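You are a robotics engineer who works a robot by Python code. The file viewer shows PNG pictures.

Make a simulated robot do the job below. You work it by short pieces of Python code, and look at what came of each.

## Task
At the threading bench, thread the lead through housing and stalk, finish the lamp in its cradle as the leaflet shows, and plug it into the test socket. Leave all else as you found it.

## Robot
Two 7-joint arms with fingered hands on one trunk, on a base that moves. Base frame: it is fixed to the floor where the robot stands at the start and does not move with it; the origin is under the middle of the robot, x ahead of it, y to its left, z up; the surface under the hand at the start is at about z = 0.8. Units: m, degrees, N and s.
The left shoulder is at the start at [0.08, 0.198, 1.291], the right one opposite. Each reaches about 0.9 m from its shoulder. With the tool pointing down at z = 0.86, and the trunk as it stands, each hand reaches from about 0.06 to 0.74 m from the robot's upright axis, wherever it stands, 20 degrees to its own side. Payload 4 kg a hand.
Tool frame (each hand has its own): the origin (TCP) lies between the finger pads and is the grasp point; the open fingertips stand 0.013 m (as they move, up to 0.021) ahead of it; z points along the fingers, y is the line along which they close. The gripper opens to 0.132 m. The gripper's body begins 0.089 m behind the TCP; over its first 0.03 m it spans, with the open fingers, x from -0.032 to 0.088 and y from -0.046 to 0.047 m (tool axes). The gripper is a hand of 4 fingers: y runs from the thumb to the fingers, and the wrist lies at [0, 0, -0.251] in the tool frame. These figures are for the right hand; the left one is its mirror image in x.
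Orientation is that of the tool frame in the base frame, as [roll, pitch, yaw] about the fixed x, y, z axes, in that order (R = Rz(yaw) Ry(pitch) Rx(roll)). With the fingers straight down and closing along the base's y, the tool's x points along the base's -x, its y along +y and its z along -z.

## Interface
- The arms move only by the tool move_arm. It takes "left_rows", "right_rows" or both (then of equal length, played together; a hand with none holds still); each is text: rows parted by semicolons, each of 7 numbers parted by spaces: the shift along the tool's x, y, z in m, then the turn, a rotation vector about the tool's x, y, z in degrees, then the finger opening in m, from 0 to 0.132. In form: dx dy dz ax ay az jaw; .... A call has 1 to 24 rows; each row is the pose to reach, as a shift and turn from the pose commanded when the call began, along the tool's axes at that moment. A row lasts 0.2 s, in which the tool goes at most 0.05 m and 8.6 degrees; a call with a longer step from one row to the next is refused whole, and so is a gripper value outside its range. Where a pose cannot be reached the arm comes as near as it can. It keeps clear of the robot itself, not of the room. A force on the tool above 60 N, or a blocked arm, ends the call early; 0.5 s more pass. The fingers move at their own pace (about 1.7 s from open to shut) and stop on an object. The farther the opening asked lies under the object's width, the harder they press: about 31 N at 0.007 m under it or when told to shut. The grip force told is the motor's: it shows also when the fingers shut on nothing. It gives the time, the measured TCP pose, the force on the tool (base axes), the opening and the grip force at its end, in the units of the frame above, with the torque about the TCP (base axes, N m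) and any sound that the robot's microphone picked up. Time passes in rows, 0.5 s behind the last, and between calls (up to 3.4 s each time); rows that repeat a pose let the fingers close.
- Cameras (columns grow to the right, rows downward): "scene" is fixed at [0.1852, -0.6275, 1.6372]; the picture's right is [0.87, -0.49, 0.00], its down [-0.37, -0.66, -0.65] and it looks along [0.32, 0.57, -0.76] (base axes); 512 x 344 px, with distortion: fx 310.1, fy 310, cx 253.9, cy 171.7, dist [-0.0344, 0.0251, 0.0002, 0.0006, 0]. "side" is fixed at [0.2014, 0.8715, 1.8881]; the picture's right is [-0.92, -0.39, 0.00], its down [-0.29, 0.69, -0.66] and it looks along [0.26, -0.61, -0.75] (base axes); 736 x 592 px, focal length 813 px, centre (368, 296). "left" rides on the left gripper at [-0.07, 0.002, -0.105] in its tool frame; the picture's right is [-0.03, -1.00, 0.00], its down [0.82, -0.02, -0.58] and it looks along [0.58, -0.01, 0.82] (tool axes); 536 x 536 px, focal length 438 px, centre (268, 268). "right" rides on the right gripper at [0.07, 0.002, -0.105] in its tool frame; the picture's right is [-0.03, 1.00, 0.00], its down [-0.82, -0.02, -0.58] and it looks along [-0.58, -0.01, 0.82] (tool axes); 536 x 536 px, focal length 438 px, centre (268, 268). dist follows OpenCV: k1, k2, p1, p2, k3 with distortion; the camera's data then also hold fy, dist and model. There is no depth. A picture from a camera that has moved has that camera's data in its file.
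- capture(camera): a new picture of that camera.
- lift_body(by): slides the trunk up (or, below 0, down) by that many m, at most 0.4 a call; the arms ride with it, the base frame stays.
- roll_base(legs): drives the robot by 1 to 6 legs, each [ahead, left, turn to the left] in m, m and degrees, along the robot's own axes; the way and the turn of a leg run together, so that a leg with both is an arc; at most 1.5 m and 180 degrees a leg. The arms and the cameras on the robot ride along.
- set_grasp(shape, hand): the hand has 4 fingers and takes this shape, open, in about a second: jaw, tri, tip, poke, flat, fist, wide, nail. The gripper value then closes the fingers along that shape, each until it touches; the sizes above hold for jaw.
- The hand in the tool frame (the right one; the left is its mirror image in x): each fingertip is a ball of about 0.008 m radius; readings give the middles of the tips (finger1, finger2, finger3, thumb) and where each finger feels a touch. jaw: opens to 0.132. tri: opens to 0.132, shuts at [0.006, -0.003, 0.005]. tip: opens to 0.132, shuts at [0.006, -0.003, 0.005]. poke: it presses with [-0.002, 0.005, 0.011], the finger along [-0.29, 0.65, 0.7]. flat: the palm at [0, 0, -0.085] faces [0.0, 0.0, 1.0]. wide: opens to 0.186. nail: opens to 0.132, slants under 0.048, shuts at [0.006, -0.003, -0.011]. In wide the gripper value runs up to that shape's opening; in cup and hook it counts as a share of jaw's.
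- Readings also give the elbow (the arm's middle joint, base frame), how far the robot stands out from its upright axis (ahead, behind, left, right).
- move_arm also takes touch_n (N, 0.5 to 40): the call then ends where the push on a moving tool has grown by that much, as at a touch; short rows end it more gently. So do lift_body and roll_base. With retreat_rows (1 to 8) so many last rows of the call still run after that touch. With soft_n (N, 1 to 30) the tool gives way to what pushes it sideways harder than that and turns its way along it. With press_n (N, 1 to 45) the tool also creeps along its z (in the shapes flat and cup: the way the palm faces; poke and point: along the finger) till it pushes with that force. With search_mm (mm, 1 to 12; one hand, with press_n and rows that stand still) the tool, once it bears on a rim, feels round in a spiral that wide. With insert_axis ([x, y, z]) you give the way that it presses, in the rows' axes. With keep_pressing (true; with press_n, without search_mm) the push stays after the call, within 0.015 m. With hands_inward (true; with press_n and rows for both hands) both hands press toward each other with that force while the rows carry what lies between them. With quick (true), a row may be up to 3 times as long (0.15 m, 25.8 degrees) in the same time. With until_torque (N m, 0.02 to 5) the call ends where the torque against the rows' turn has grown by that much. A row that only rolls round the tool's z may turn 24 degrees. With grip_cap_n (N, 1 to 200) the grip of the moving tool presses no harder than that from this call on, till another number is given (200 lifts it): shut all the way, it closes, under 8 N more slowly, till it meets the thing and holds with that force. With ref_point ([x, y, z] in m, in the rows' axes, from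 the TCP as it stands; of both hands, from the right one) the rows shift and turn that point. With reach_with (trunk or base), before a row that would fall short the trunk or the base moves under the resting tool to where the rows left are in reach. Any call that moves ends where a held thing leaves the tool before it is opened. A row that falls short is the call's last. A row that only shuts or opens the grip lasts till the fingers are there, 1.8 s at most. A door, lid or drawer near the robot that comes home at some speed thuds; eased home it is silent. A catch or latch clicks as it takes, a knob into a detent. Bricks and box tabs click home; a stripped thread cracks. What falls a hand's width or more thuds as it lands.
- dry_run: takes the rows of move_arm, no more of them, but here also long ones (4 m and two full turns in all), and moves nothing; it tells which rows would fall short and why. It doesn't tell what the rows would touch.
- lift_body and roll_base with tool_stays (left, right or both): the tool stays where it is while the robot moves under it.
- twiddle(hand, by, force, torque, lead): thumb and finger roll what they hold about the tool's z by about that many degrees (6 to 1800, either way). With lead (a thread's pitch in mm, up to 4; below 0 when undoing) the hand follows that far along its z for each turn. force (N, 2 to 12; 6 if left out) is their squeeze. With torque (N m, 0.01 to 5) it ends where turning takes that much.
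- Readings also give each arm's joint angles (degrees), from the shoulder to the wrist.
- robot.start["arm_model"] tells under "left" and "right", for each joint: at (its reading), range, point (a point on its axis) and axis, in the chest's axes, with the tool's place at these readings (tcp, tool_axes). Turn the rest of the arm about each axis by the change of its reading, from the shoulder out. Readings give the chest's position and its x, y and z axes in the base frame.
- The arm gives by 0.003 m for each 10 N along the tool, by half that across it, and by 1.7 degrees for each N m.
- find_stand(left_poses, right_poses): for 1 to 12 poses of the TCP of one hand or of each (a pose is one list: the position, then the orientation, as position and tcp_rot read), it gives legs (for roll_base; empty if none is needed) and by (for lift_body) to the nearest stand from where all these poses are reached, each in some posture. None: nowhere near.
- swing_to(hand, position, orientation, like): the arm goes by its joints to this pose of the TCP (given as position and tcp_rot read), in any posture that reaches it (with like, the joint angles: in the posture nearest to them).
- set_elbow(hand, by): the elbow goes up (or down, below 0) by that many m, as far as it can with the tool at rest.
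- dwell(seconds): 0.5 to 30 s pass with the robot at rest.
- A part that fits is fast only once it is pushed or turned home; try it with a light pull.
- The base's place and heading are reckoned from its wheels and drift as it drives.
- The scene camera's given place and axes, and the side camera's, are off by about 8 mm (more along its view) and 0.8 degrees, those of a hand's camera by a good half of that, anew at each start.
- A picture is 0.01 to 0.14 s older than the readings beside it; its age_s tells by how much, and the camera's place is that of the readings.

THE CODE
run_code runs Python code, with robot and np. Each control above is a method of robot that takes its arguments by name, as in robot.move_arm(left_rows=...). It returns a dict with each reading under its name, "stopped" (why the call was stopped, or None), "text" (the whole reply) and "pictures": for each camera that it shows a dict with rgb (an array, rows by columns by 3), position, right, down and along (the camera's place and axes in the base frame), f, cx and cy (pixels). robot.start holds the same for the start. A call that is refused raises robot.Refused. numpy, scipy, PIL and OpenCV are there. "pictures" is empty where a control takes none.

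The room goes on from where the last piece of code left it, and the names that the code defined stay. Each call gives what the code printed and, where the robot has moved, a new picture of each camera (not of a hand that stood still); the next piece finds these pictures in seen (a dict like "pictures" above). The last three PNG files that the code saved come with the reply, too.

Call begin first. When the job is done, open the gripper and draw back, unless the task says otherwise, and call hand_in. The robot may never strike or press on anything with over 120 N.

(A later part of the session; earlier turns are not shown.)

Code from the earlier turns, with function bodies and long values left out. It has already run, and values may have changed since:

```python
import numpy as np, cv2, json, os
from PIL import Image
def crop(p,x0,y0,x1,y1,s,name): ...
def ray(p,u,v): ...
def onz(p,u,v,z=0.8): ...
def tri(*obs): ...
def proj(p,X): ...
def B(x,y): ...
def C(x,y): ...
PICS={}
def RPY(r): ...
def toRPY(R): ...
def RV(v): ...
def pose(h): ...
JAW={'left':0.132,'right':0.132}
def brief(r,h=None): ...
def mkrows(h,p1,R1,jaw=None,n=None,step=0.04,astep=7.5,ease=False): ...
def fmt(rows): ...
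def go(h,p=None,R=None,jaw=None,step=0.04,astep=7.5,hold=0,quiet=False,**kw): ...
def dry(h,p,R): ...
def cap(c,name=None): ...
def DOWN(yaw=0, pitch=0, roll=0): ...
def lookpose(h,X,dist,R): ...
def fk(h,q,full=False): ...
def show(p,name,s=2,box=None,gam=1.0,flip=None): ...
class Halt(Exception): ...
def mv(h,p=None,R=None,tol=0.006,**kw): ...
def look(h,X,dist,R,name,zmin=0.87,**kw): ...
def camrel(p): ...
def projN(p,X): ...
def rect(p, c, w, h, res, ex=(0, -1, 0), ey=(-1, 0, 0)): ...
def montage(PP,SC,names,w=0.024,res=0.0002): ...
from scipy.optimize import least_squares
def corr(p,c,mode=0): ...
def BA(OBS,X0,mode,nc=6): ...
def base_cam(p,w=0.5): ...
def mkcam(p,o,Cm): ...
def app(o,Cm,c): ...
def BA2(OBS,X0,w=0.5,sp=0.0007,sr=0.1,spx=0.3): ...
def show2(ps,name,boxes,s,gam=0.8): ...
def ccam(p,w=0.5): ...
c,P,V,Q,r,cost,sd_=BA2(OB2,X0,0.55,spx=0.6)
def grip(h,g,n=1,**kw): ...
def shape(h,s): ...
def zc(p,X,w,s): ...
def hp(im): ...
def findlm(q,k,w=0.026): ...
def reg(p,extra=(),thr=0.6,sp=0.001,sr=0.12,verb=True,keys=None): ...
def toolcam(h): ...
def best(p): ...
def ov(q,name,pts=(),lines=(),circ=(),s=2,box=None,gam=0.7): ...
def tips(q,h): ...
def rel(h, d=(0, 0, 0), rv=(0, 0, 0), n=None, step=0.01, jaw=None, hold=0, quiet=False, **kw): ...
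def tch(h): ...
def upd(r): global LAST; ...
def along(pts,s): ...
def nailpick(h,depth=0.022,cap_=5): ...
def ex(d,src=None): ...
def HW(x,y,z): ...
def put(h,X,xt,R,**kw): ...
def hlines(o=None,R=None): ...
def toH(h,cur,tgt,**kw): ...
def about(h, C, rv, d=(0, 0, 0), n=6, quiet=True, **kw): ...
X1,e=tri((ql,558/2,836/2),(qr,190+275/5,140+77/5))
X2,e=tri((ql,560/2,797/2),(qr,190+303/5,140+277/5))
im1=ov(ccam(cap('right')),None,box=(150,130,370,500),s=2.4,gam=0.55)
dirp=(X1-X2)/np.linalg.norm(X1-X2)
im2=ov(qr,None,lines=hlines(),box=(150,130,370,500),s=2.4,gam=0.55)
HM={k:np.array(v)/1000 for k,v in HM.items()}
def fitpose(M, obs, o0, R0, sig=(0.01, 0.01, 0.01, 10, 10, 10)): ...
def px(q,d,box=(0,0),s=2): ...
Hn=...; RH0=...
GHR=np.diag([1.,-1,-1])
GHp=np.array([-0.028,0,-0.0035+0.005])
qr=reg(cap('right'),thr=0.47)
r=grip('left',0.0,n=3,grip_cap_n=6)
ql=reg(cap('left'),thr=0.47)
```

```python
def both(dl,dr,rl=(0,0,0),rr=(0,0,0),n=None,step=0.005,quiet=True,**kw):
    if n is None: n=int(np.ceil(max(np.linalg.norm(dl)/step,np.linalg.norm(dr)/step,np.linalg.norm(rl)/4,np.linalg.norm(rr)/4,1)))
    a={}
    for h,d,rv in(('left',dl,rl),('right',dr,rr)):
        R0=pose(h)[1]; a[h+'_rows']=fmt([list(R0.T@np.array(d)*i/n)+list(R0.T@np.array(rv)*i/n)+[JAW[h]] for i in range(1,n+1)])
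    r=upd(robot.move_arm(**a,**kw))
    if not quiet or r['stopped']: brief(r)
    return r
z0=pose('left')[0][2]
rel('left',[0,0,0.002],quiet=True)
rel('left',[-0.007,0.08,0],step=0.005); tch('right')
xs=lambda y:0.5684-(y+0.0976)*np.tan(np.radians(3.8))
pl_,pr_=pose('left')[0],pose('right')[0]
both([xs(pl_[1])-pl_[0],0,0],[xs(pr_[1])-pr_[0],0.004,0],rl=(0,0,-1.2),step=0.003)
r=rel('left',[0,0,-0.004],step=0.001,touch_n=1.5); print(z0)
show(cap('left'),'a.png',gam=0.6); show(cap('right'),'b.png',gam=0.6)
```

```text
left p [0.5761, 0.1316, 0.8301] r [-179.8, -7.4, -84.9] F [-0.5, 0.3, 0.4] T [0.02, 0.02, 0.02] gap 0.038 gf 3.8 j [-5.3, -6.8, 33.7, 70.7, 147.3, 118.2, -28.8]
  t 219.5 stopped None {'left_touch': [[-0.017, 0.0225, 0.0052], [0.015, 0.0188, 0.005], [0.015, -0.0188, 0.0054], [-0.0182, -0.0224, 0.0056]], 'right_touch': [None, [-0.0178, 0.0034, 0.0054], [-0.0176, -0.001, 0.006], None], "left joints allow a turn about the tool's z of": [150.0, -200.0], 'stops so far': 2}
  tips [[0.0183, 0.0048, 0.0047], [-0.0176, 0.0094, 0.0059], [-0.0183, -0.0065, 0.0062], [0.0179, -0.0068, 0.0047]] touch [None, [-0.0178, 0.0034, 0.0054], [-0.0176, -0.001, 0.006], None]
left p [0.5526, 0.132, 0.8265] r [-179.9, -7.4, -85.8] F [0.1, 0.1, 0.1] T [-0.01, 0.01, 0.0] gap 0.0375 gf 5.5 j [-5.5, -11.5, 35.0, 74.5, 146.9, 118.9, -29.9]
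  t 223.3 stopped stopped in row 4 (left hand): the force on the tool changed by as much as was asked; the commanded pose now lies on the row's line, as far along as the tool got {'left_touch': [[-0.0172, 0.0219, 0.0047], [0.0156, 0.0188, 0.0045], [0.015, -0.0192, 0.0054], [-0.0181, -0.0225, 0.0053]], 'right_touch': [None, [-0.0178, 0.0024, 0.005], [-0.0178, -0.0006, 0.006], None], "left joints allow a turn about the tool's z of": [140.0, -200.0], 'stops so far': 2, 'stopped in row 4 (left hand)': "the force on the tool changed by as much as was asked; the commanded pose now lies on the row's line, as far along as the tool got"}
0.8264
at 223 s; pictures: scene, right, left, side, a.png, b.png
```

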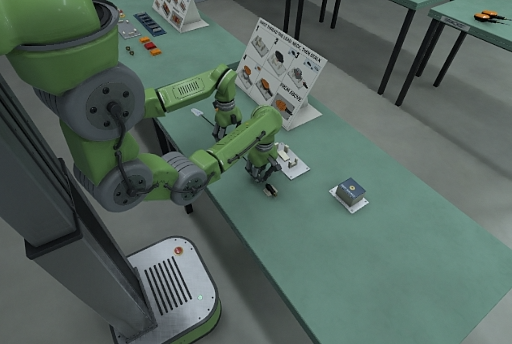

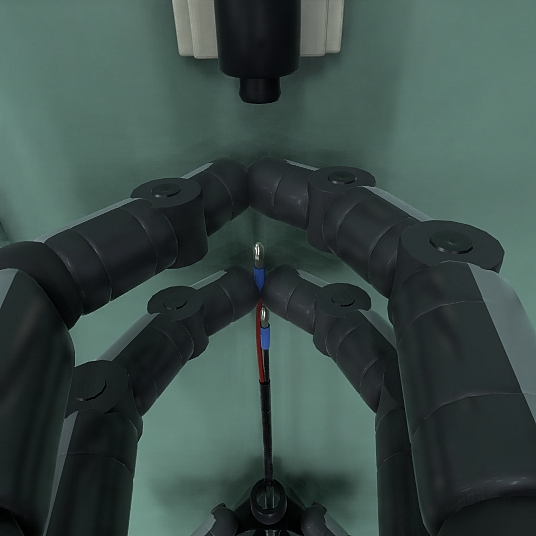

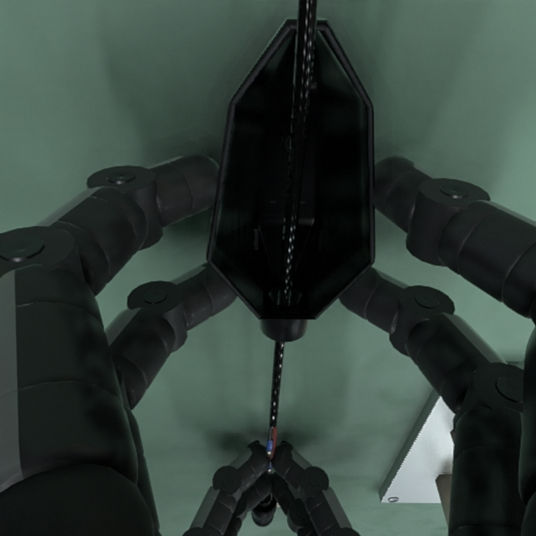

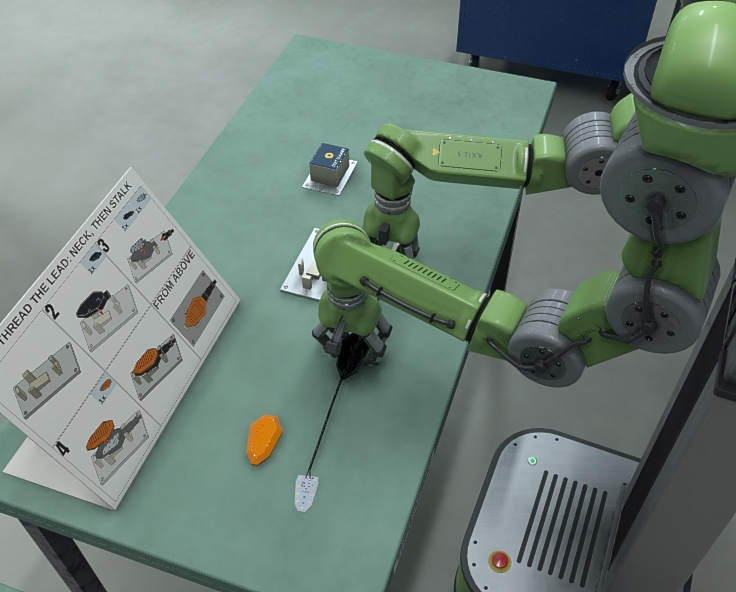

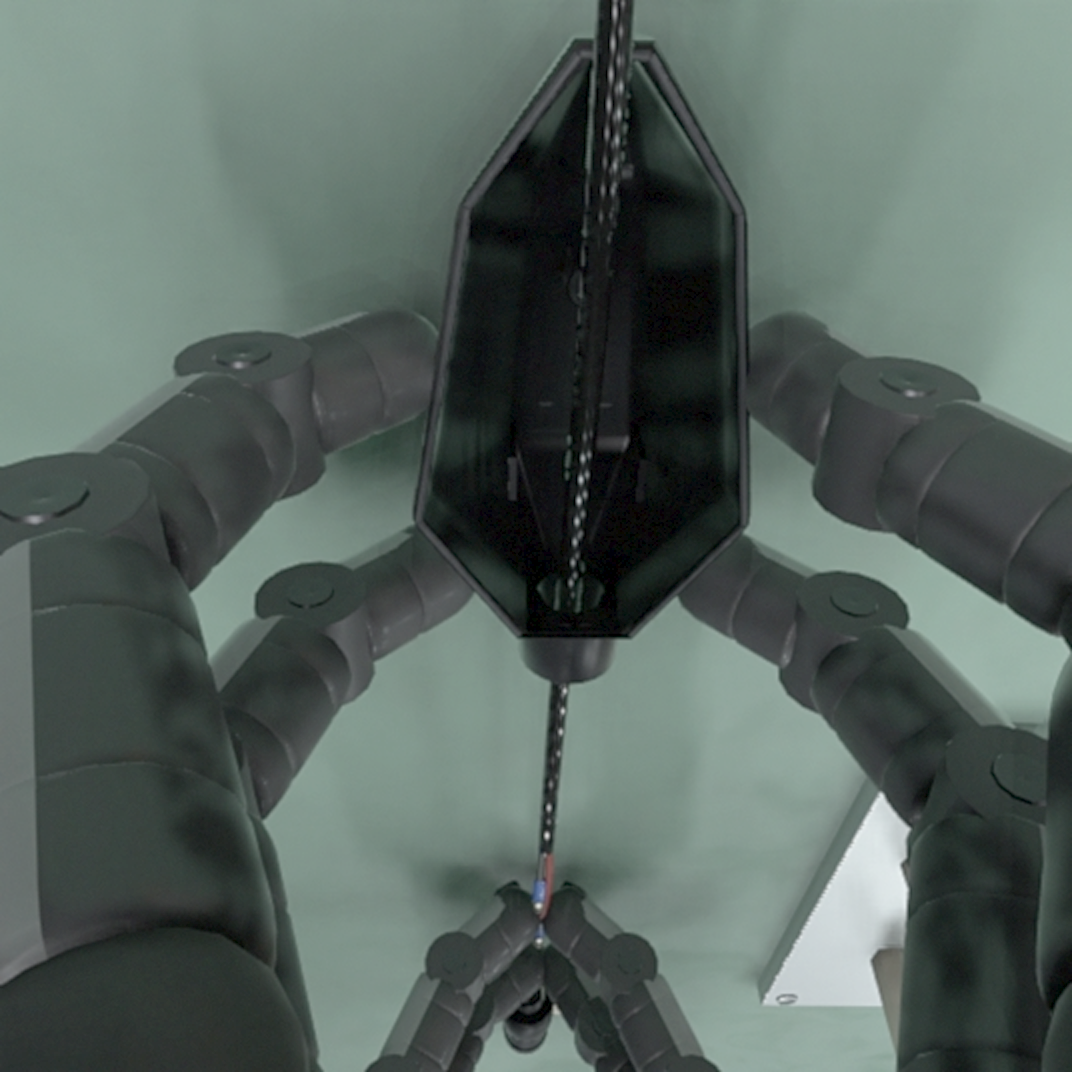

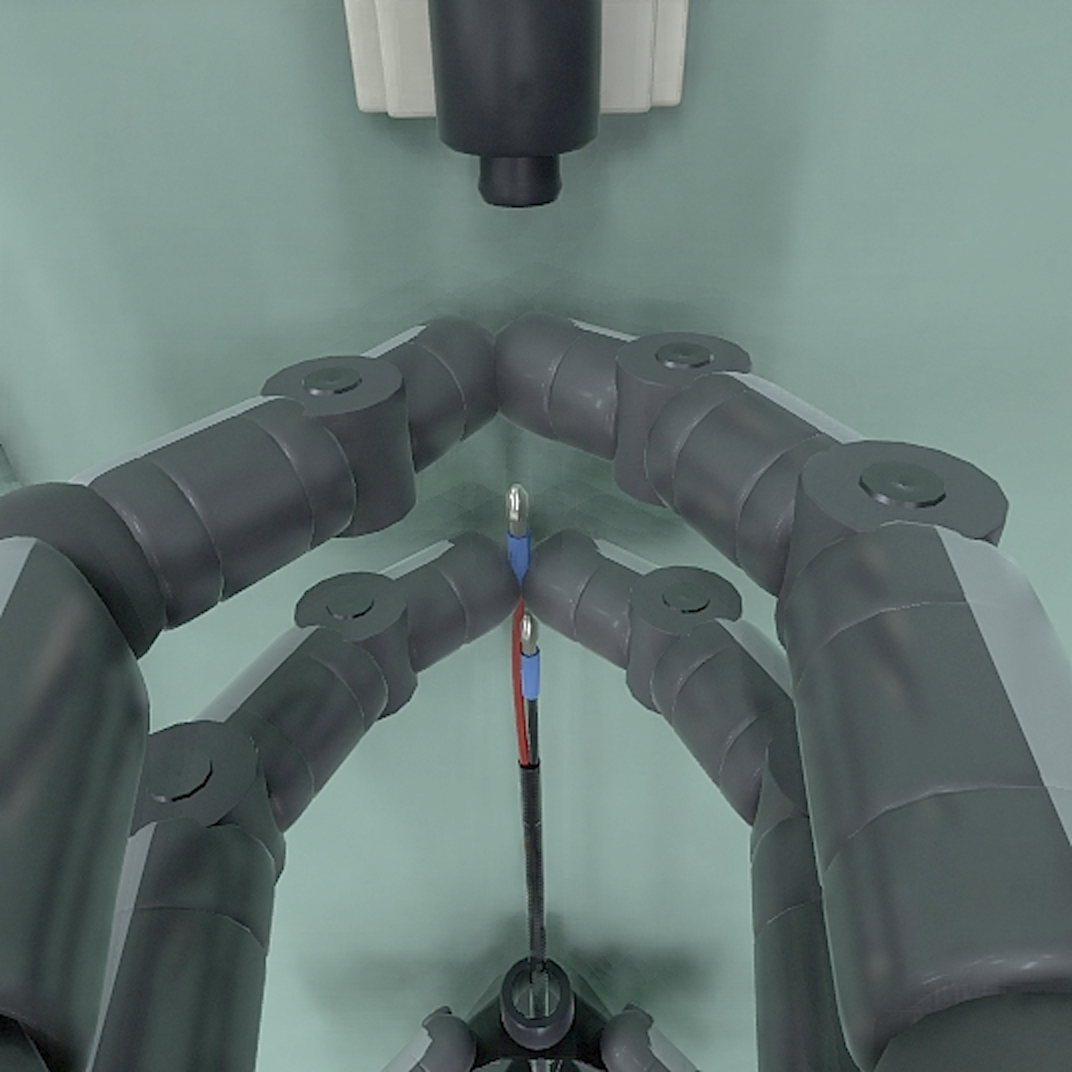

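```python
grip('left',0.062)
rel('left',[0,0,0.03],step=0.006,quiet=True)
mv('left',[0.558,0.075,0.865],DOWN(93.8,3),jaw=0.03,step=0.015)
ql=reg(cap('left'),thr=0.47); qr=reg(cap('right'),thr=0.47)
show(ql,'a.png',gam=0.6)
```

```text
reg [('C', 0.74)] shift [ 0.9  0.6 -0.4] rot [ 0.04  0.07 -0.04] res [ 0.1 -0.1]
no landmarks
at 227 s; pictures: scene, left, side, a.png
```

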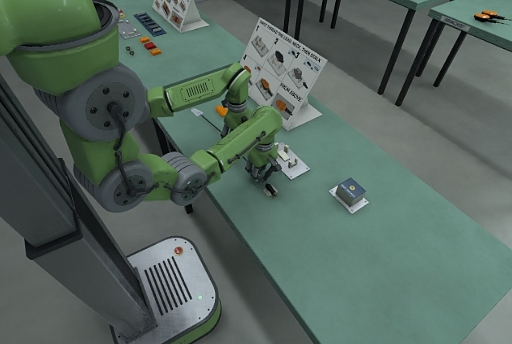

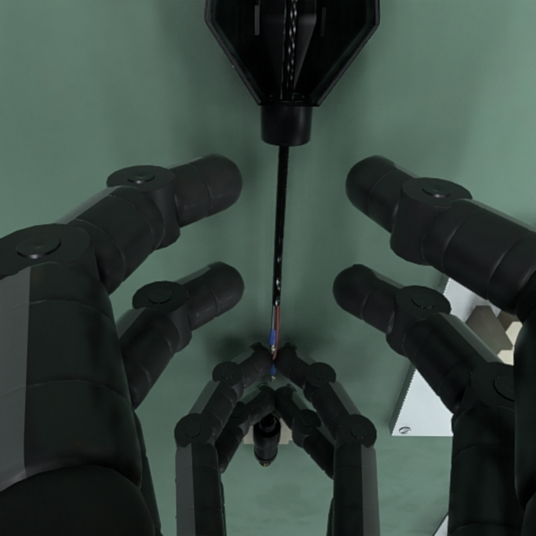

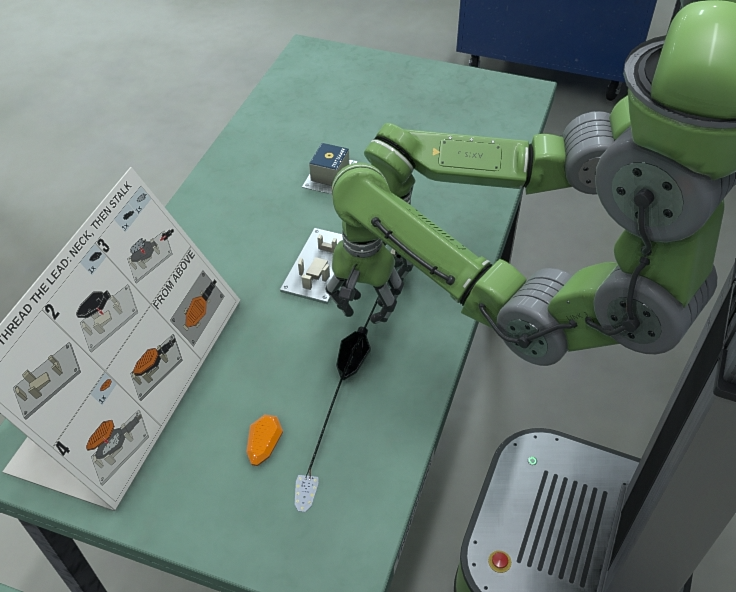

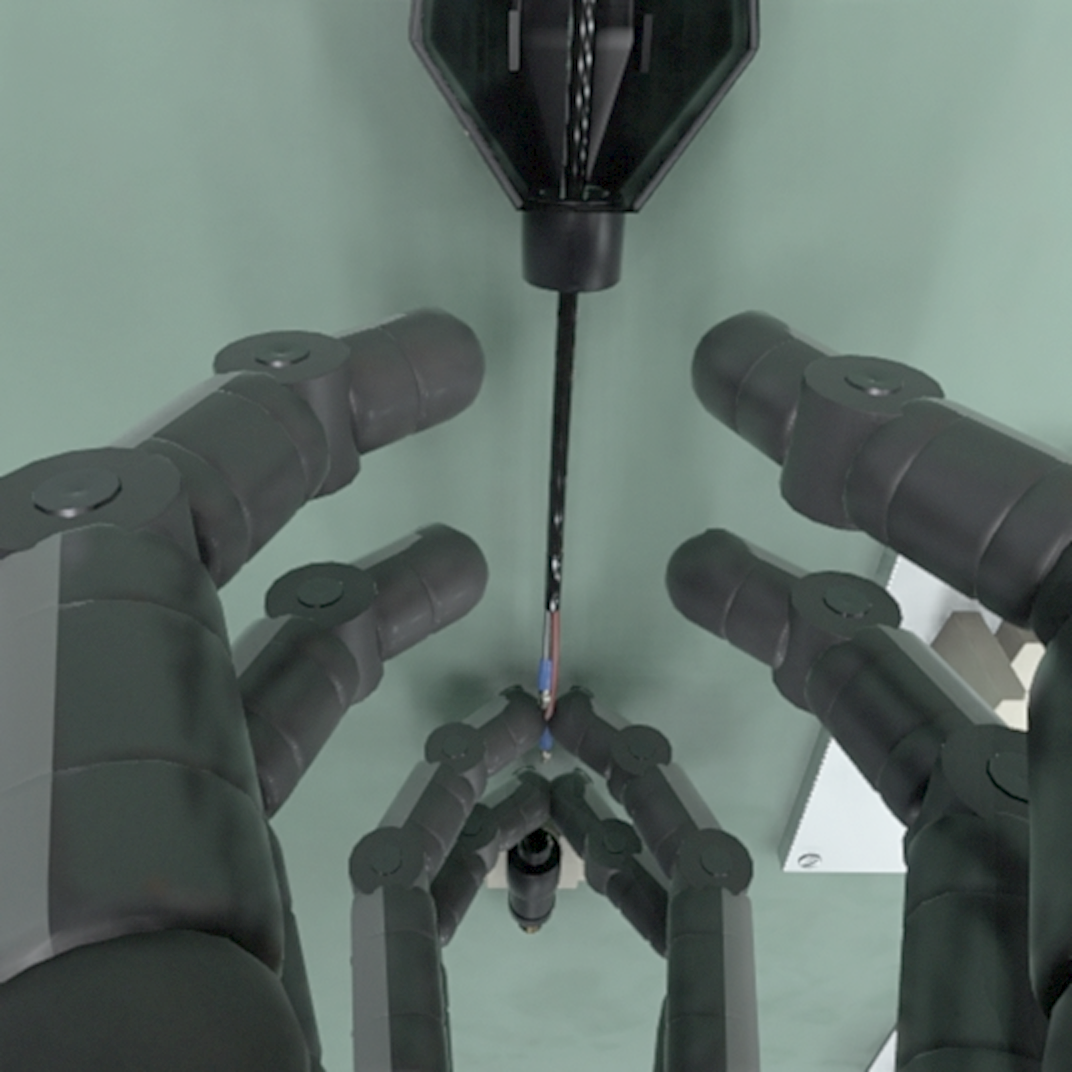

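```python
Hn,RH0=fitpose(HM,px(ql,{'Hw-':(411,40),'Hw+':(760,46),'Hn-':(517,209),'Hn+':(637,211)}),np.array([0.555,0.104,0.831]),RH0,sig=(.01,.01,.0003,.3,.3,10))
X1,e=tri((ql,545/2,760/2),(qr,517/2,486/2)); print(X1,e)
X2,e=tri((ql,553/2,610/2),(qr,529/2,766/2)); print(X2,e,np.linalg.norm(X2-X1))
X3=HW(13.6,0,-14.5); print(X3)
pts=np.array([X1,X2,X3]); a1,a2=along(pts,0.083),along(pts,0.119); print(a1,a2)
d_=a2-a1; yaw=np.degrees(np.arctan2(d_[1],d_[0])); print(yaw,np.degrees(d_[2]/0.036))
Rl=DOWN(yaw,0)
put('left',(a1+a2)/2+[0,0,0.012],np.array([0,0,0.005]),Rl,step=0.008,jaw=0.02)
put('left',(a1+a2)/2+[0,0,0],np.array([0,0,0.005]),Rl,step=0.004)
ql=reg(cap('left'),thr=0.47); qr=reg(cap('right'),thr=0.47)
t,R=best(ql); print([(R.T@(x-t)*1000).round(1) for x in (a1,a2)])
ov(ql,'a.png',pts=[a1,a2],gam=0.6); ov(qr,'b.png',pts=[a1,a2],box=(170,336,370,536),s=5,gam=0.6)
```

```text
fit [0.5547 0.105  0.8313] [  0.43  -7.07 -85.42] res [ 0.1 -0.3 -1.1  0.3  0.6 -0.2  0.5 -0. ]
[ 0.5661 -0.0561  0.8149] [0.49, 0.49]
[0.5615 0.0059 0.8184] [0.46, 0.46] 0.06230502079282425
[0.556  0.0898 0.8186]
[0.5601 0.0266 0.8184] [0.5578 0.0625 0.8185]
93.72094857840942 0.16377855954767495
no landmarks
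no landmarks
[array([17.8, -0. ,  6.5]), array([-18.2,   0. ,   6.3])]
at 230 s; pictures: scene, left, side, a.png, b.png
```

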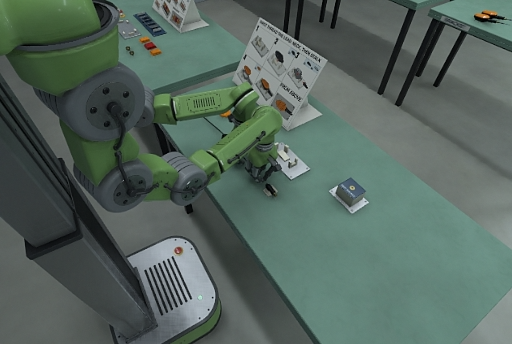

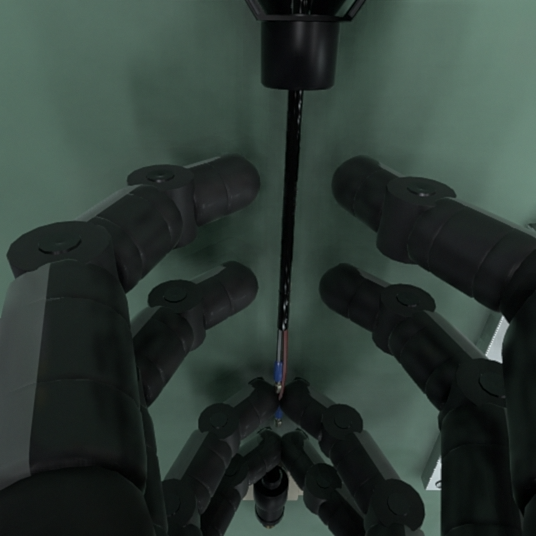

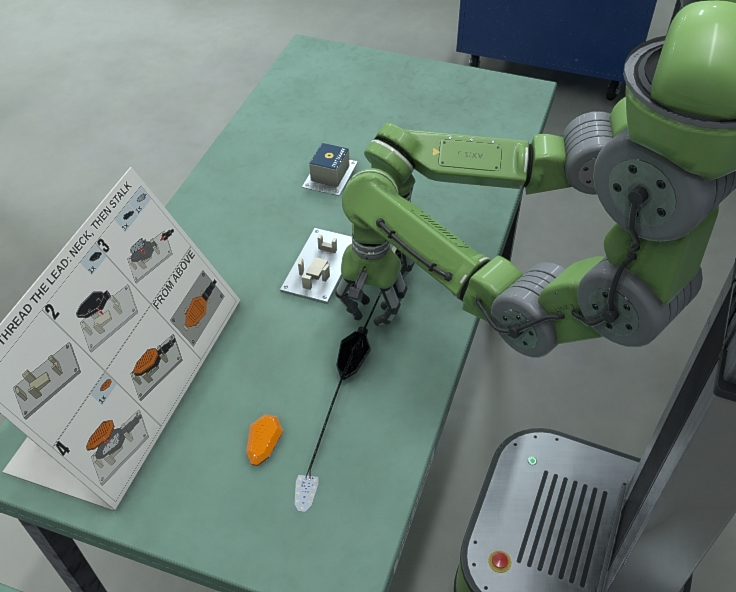

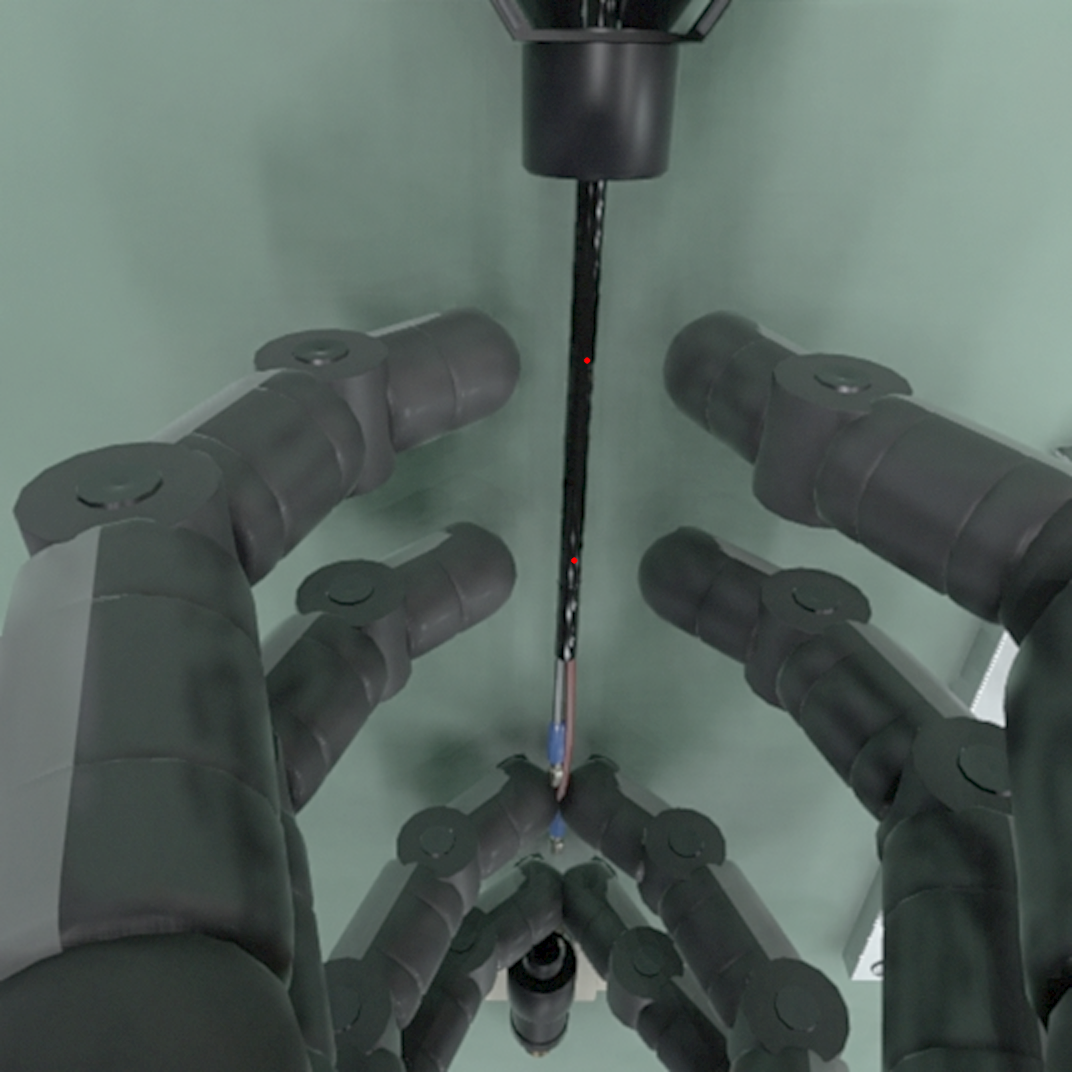

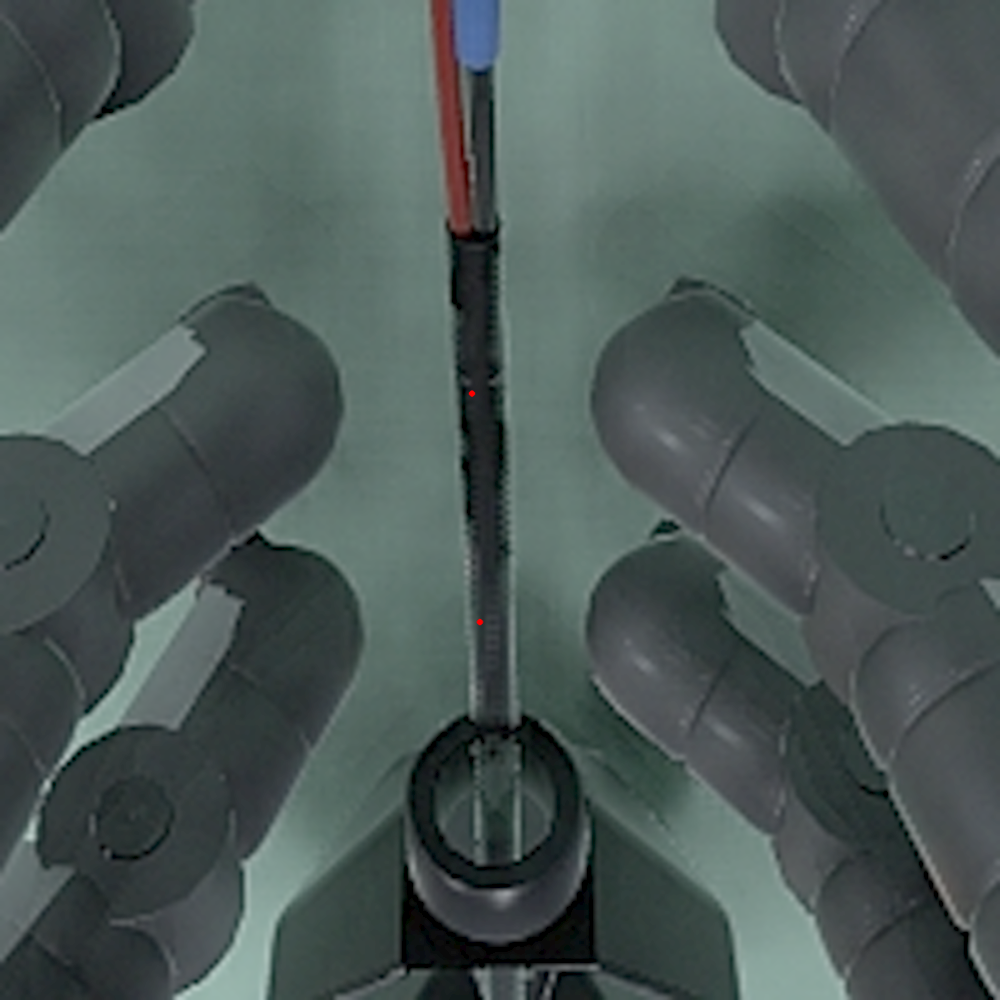

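```python
rel('left',[-0.0008,-0.003,-0.001],quiet=True)
r=grip('left',0.0,n=3,grip_cap_n=8); brief(r,'left'); tch('left')
grip('right',0.022)
rel('right',[0,-0.004,0.04],step=0.008,quiet=True)
look('right',[0.568,-0.10,0.814],0.17,DOWN(94,-8),'S0r',zmin=0.86,jaw=0.08,step=0.02)
ql=reg(cap('left','S0l'),thr=0.47); qr=reg(cap('right','S0r'),thr=0.47); tch('left')
show(ql,'a.png',gam=0.55); show(qr,'b.png',gam=0.55)
```

```text
left p [0.5577, 0.0423, 0.8224] r [-179.9, -0.3, -86.4] F [0.7, -0.7, 0.5] T [0.01, 0.0, -0.04] gap 0.0 gf 8.5 j [-22.6, -2.9, 31.3, 68.0, 140.1, 118.4, -14.2]
  t 232.3 stopped None {'left_mean force': [-0.08, 0.15, 0.02], 'left_touch': [None, [0.0187, 0.0029, 0.0056], [0.0198, -0.003, 0.0067], None], 'right_mean force': [0.05, 0.05, 0.12], 'right_touch': [None, [-0.0177, 0.0029, 0.0049], [-0.0184, -0.0007, 0.0055], None], "left joints allow a turn about the tool's z of": [160.0, -190.0], 'stops so far': 2}
  tips [[-0.0185, 0.0098, 0.0056], [0.0179, 0.0079, 0.0059], [0.0177, -0.0084, 0.0062], [-0.0185, -0.0058, 0.0061]] touch [None, [0.0187, 0.0029, 0.0056], [0.0198, -0.003, 0.0067], None]
S0r [ 0.5725 -0.15    0.8617] err 0.0016 [-1.5, -13.9, 50.0, 63.1, 145.1, 123.7, -44.0]
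no landmarks
reg [('A', 0.56)] shift [ 0.5 -0.4 -0.5] rot [ 0.05 -0.03  0.03] res [-0.1 -0.1]
  tips [[-0.0185, 0.0098, 0.0056], [0.0179, 0.0079, 0.0059], [0.0177, -0.0084, 0.0062], [-0.0185, -0.0058, 0.0061]] touch [None, [0.0193, 0.002, 0.0059], [0.0191, -0.0021, 0.0062], None]
at 236 s; pictures: scene, right, left, side, a.png, b.png
```

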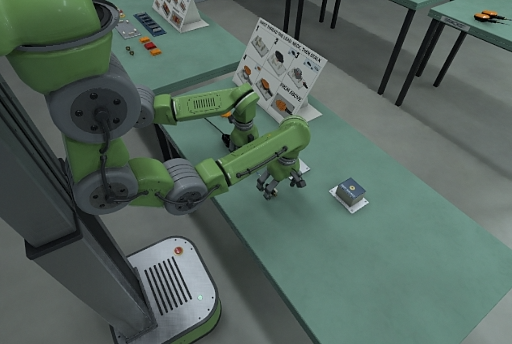

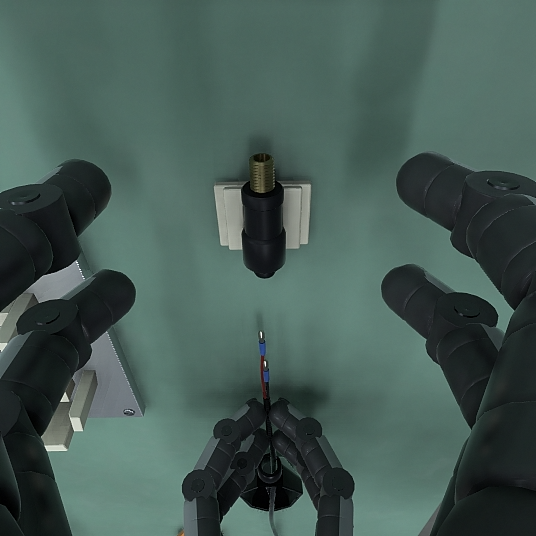

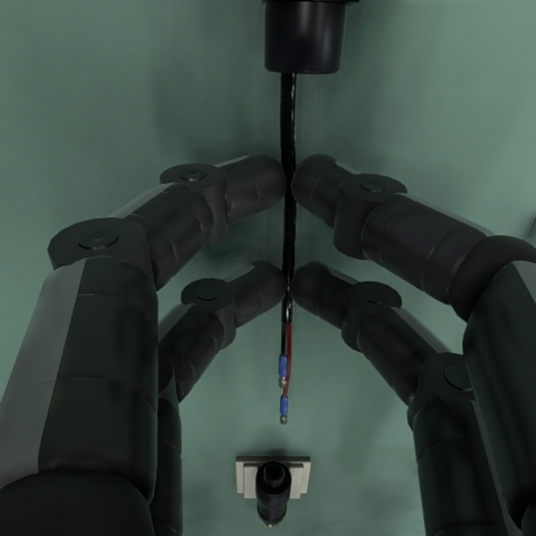

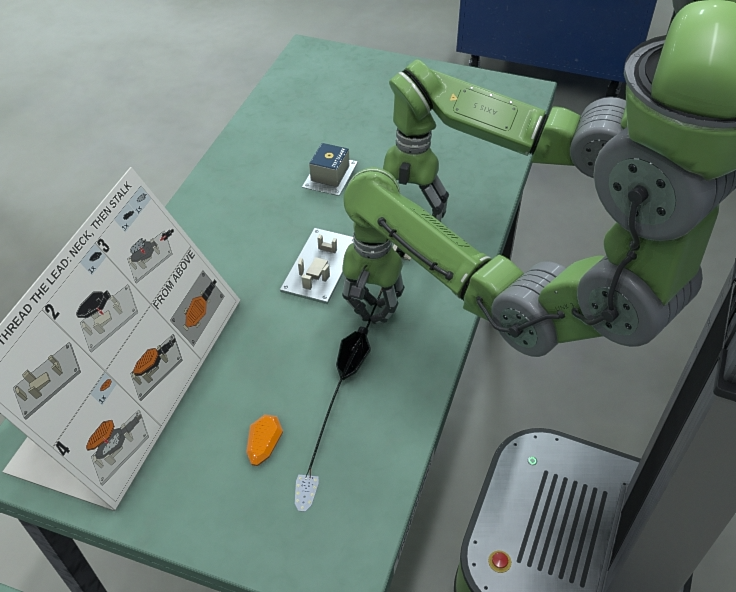

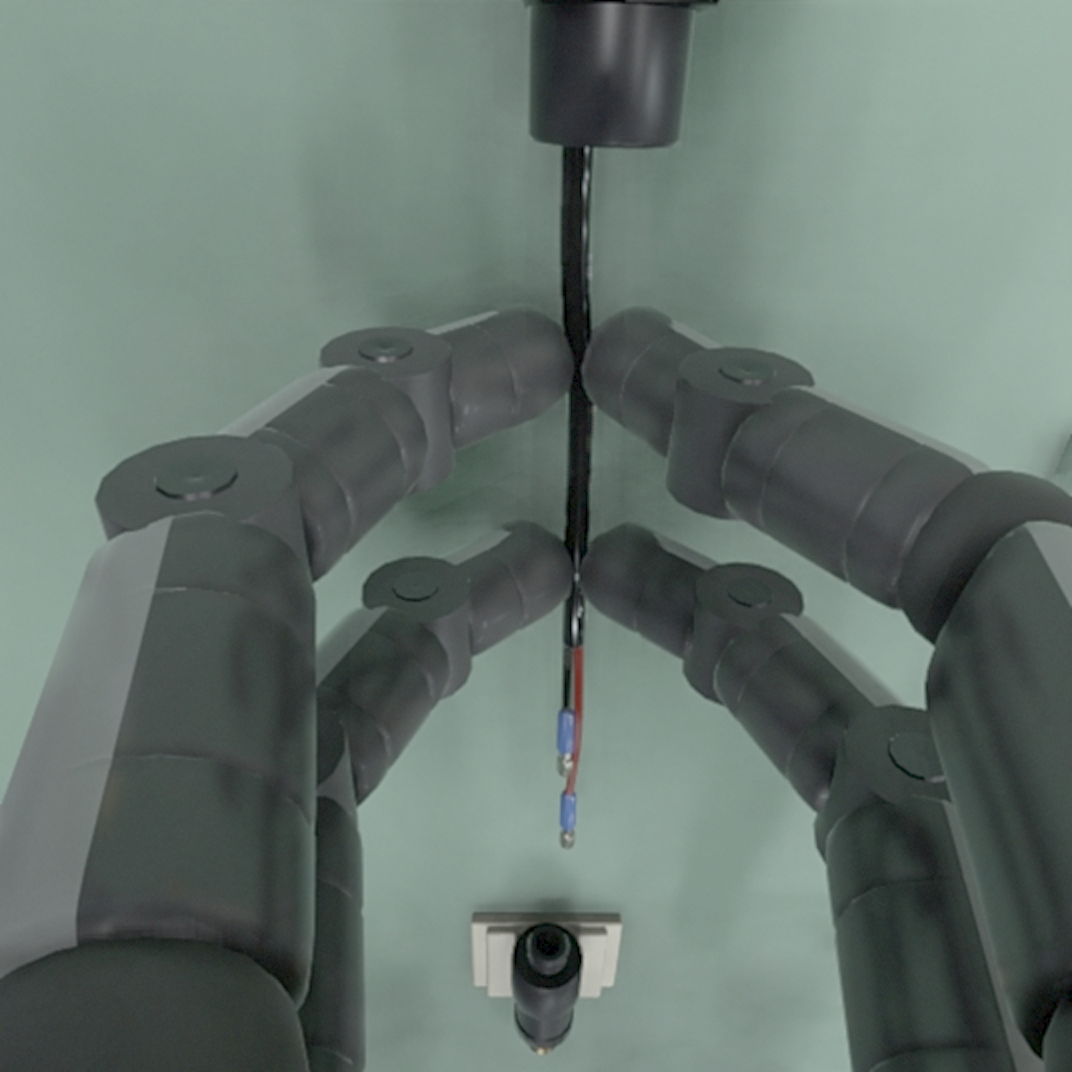

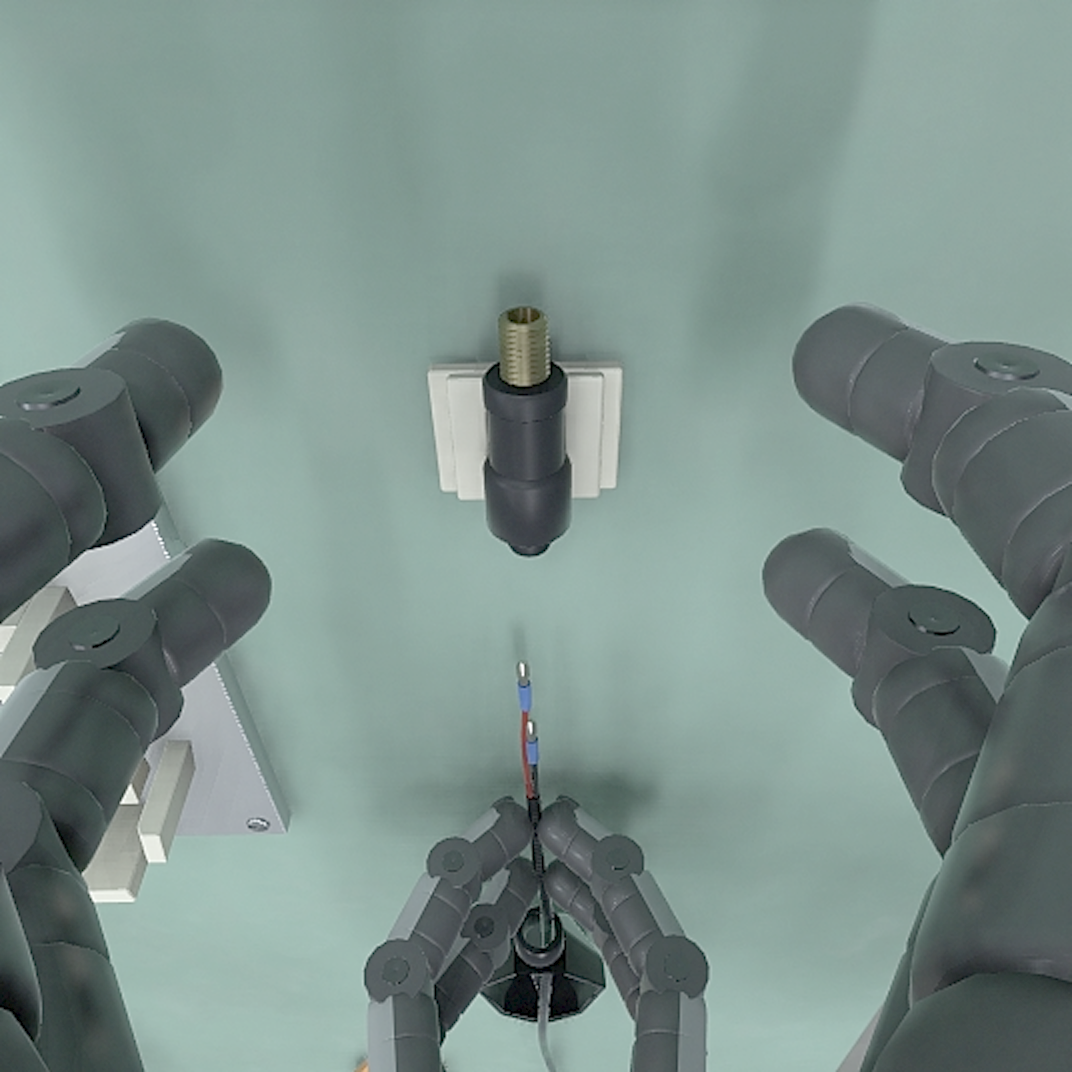

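```python
L9=lambda x,y:(2*(188+x/6),2*(188+y/6))
F2={'r--':dict(R10=(72,123),L0=(112,127),R5=(562,442),L9=L9(436,497),S0l=(476,986),S0r=(622,368)),
'r-+':dict(R10=(211,109),L0=(247,120),R5=(568,512),L9=L9(416,290),S0l=(472,922),S0r=(616,489)),
'r+-':dict(R10=(133,295),L0=(160,292),R5=(401,451),R7=(901,70),L9=L9(843,489),S0l=(615,987),S0r=(428,370)),
'r++':dict(R10=(257,284),L0=(281,286),R7=(899,214),L9=L9(867,282),S0l=(621,923),S0r=(441,492))}
for k,d in F2.items():
    P[k],e=tri(*[(Q[n],x/2,y/2) for n,(x,y) in d.items() if n in Q]); print(k,P[k],e)
ql=reg(PICS['S0l'],ex({**{k:F2[k]['S0l'] for k in F2},'spig':(547,941)}),thr=0.47)
qr=reg(PICS['S0r'],ex({**{k:F2[k]['S0r'] for k in F2},'thr':(524,316)}),thr=0.47)
t,R=best(ql); print(t,toRPY(R))
X1,e=tri((ql,567.5/2,846/2),(qr,522/2,663/2)); X2,e2=tri((ql,573/2,646/2),(qr,532/2,797/2)); print(X1,e,X2,e2,R.T@(X1-t),R.T@(X2-t))
sa=(P['thr']-P['spig']);print(np.linalg.norm(sa));sa/=np.linalg.norm(sa); pa=(X1-X2)/np.linalg.norm(X1-X2); print(sa,pa)
a_=np.linspace(0,2*np.pi,25); e1=np.cross(sa,[0,0,1]);e1/=np.linalg.norm(e1);e2=np.cross(e1,sa)
def ring(c,r_,ax):
    u=np.cross(ax,[0,0,1.]) if abs(ax[2])<0.9 else np.cross(ax,[1.,0,0]);u/=np.linalg.norm(u);w=np.cross(u,ax); return [c+r_*(np.cos(a)*u+np.sin(a)*w) for a in a_]
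SR=lambda s0,sa:[ring(s0,0.0035,sa),ring(s0,0.005,sa),ring(s0+sa*0.008,0.009,sa),ring(s0+sa*0.056,0.0035,sa),ring(s0+sa*0.056,0.005,sa)]
i1=ov(ql,None,lines=SR(P['spig'],sa),box=(233,436,313,536),s=7,gam=0.45); i2=ov(qr,None,lines=SR(P['spig'],sa),box=(223,145,303,285),s=5,gam=0.5)
Image.fromarray(np.hstack([i1,i2])).save('a.png')
```

```text
r-- [ 0.5511 -0.1383  0.8039] [0.55, 0.15, 0.45, 0.54]
r-+ [ 0.5489 -0.1061  0.8043] [0.34, 0.22, 0.15, 0.22]
r+- [ 0.5908 -0.1355  0.8039] [0.15, 0.34, 0.65, 0.37, 0.46]
r++ [ 0.5886 -0.1038  0.8039] [0.11, 0.17, 0.06, 0.12]
reg [] shift [1.5 0.  0.3] rot [ 0.1  -0.02  0.04] res [-0.8 -0.6 -0.1  0.3 -0.7 -0.8  0.7  0.2  1.2  0.7]
reg [('A', 0.56)] shift [ 1.  -1.4 -0.4] rot [ 0.02  0.02 -0.07] res [ 0.2 -0.1 -0.3  0.6 -0.3  0.7  0.2 -0.8  0.  -0.5  0.2  0.1]
[0.5593 0.0418 0.8229] [-179.8792   -0.1394  -86.4341]
[ 0.5682 -0.056   0.815 ] [0.09, 0.09] [0.5624 0.0056 0.8173] [0.08, 0.08] [ 0.0981 -0.0028  0.0082] [ 0.0363 -0.0009  0.0057]
0.05611655081704465
[ 0.0606 -0.9976 -0.0332] [ 0.0936 -0.9949 -0.0367]
at 236 s; pictures: a.png
```

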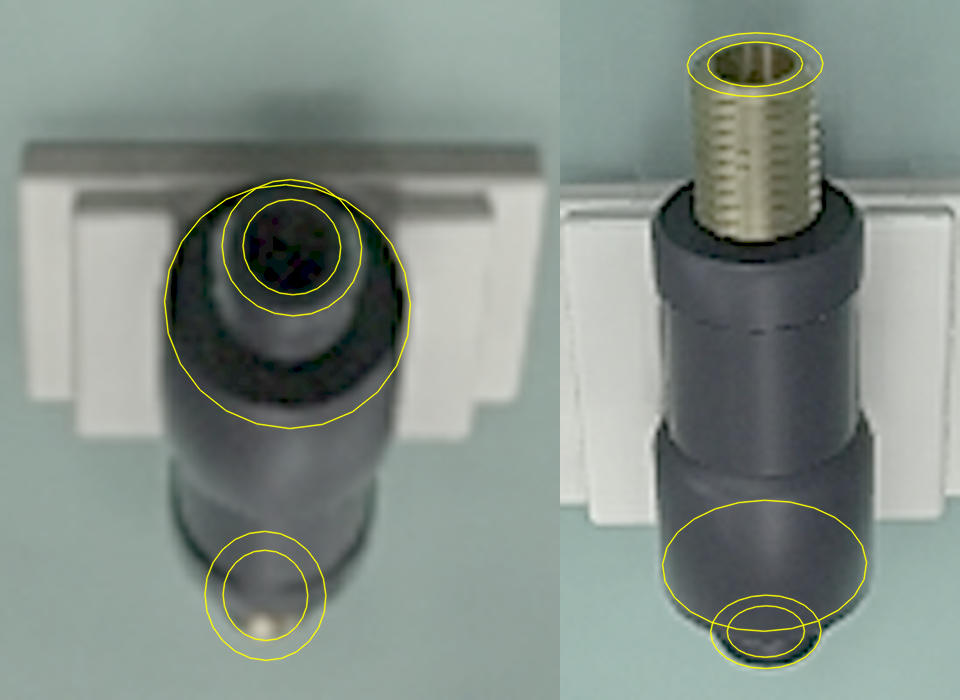

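```python
S0=P['spig'].copy()
about('left',X1,[0,0,-1.8],d=S0-sa*0.010-X1,n=10)
ql=reg(cap('left','S1l'),thr=0.47); qr=reg(cap('right','S1r'),ex({**{k:F2[k]['S0r'] for k in F2},'thr':(524,316)}),thr=0.47)
show(ql,'a.png',box=(220,380,340,500),s=8,gam=0.45); show(qr,'b.png',box=(205,230,325,380),s=7,gam=0.5)
```

```text
no landmarks
reg [('A', 0.58)] shift [ 1.  -1.5 -0.3] rot [ 0.01  0.03 -0.08] res [ 0.2 -0.1 -0.3  0.7 -0.3  0.7  0.1 -0.8  0.  -0.6  0.3  0.1]
at 239 s; pictures: scene, left, side, a.png, b.png
```

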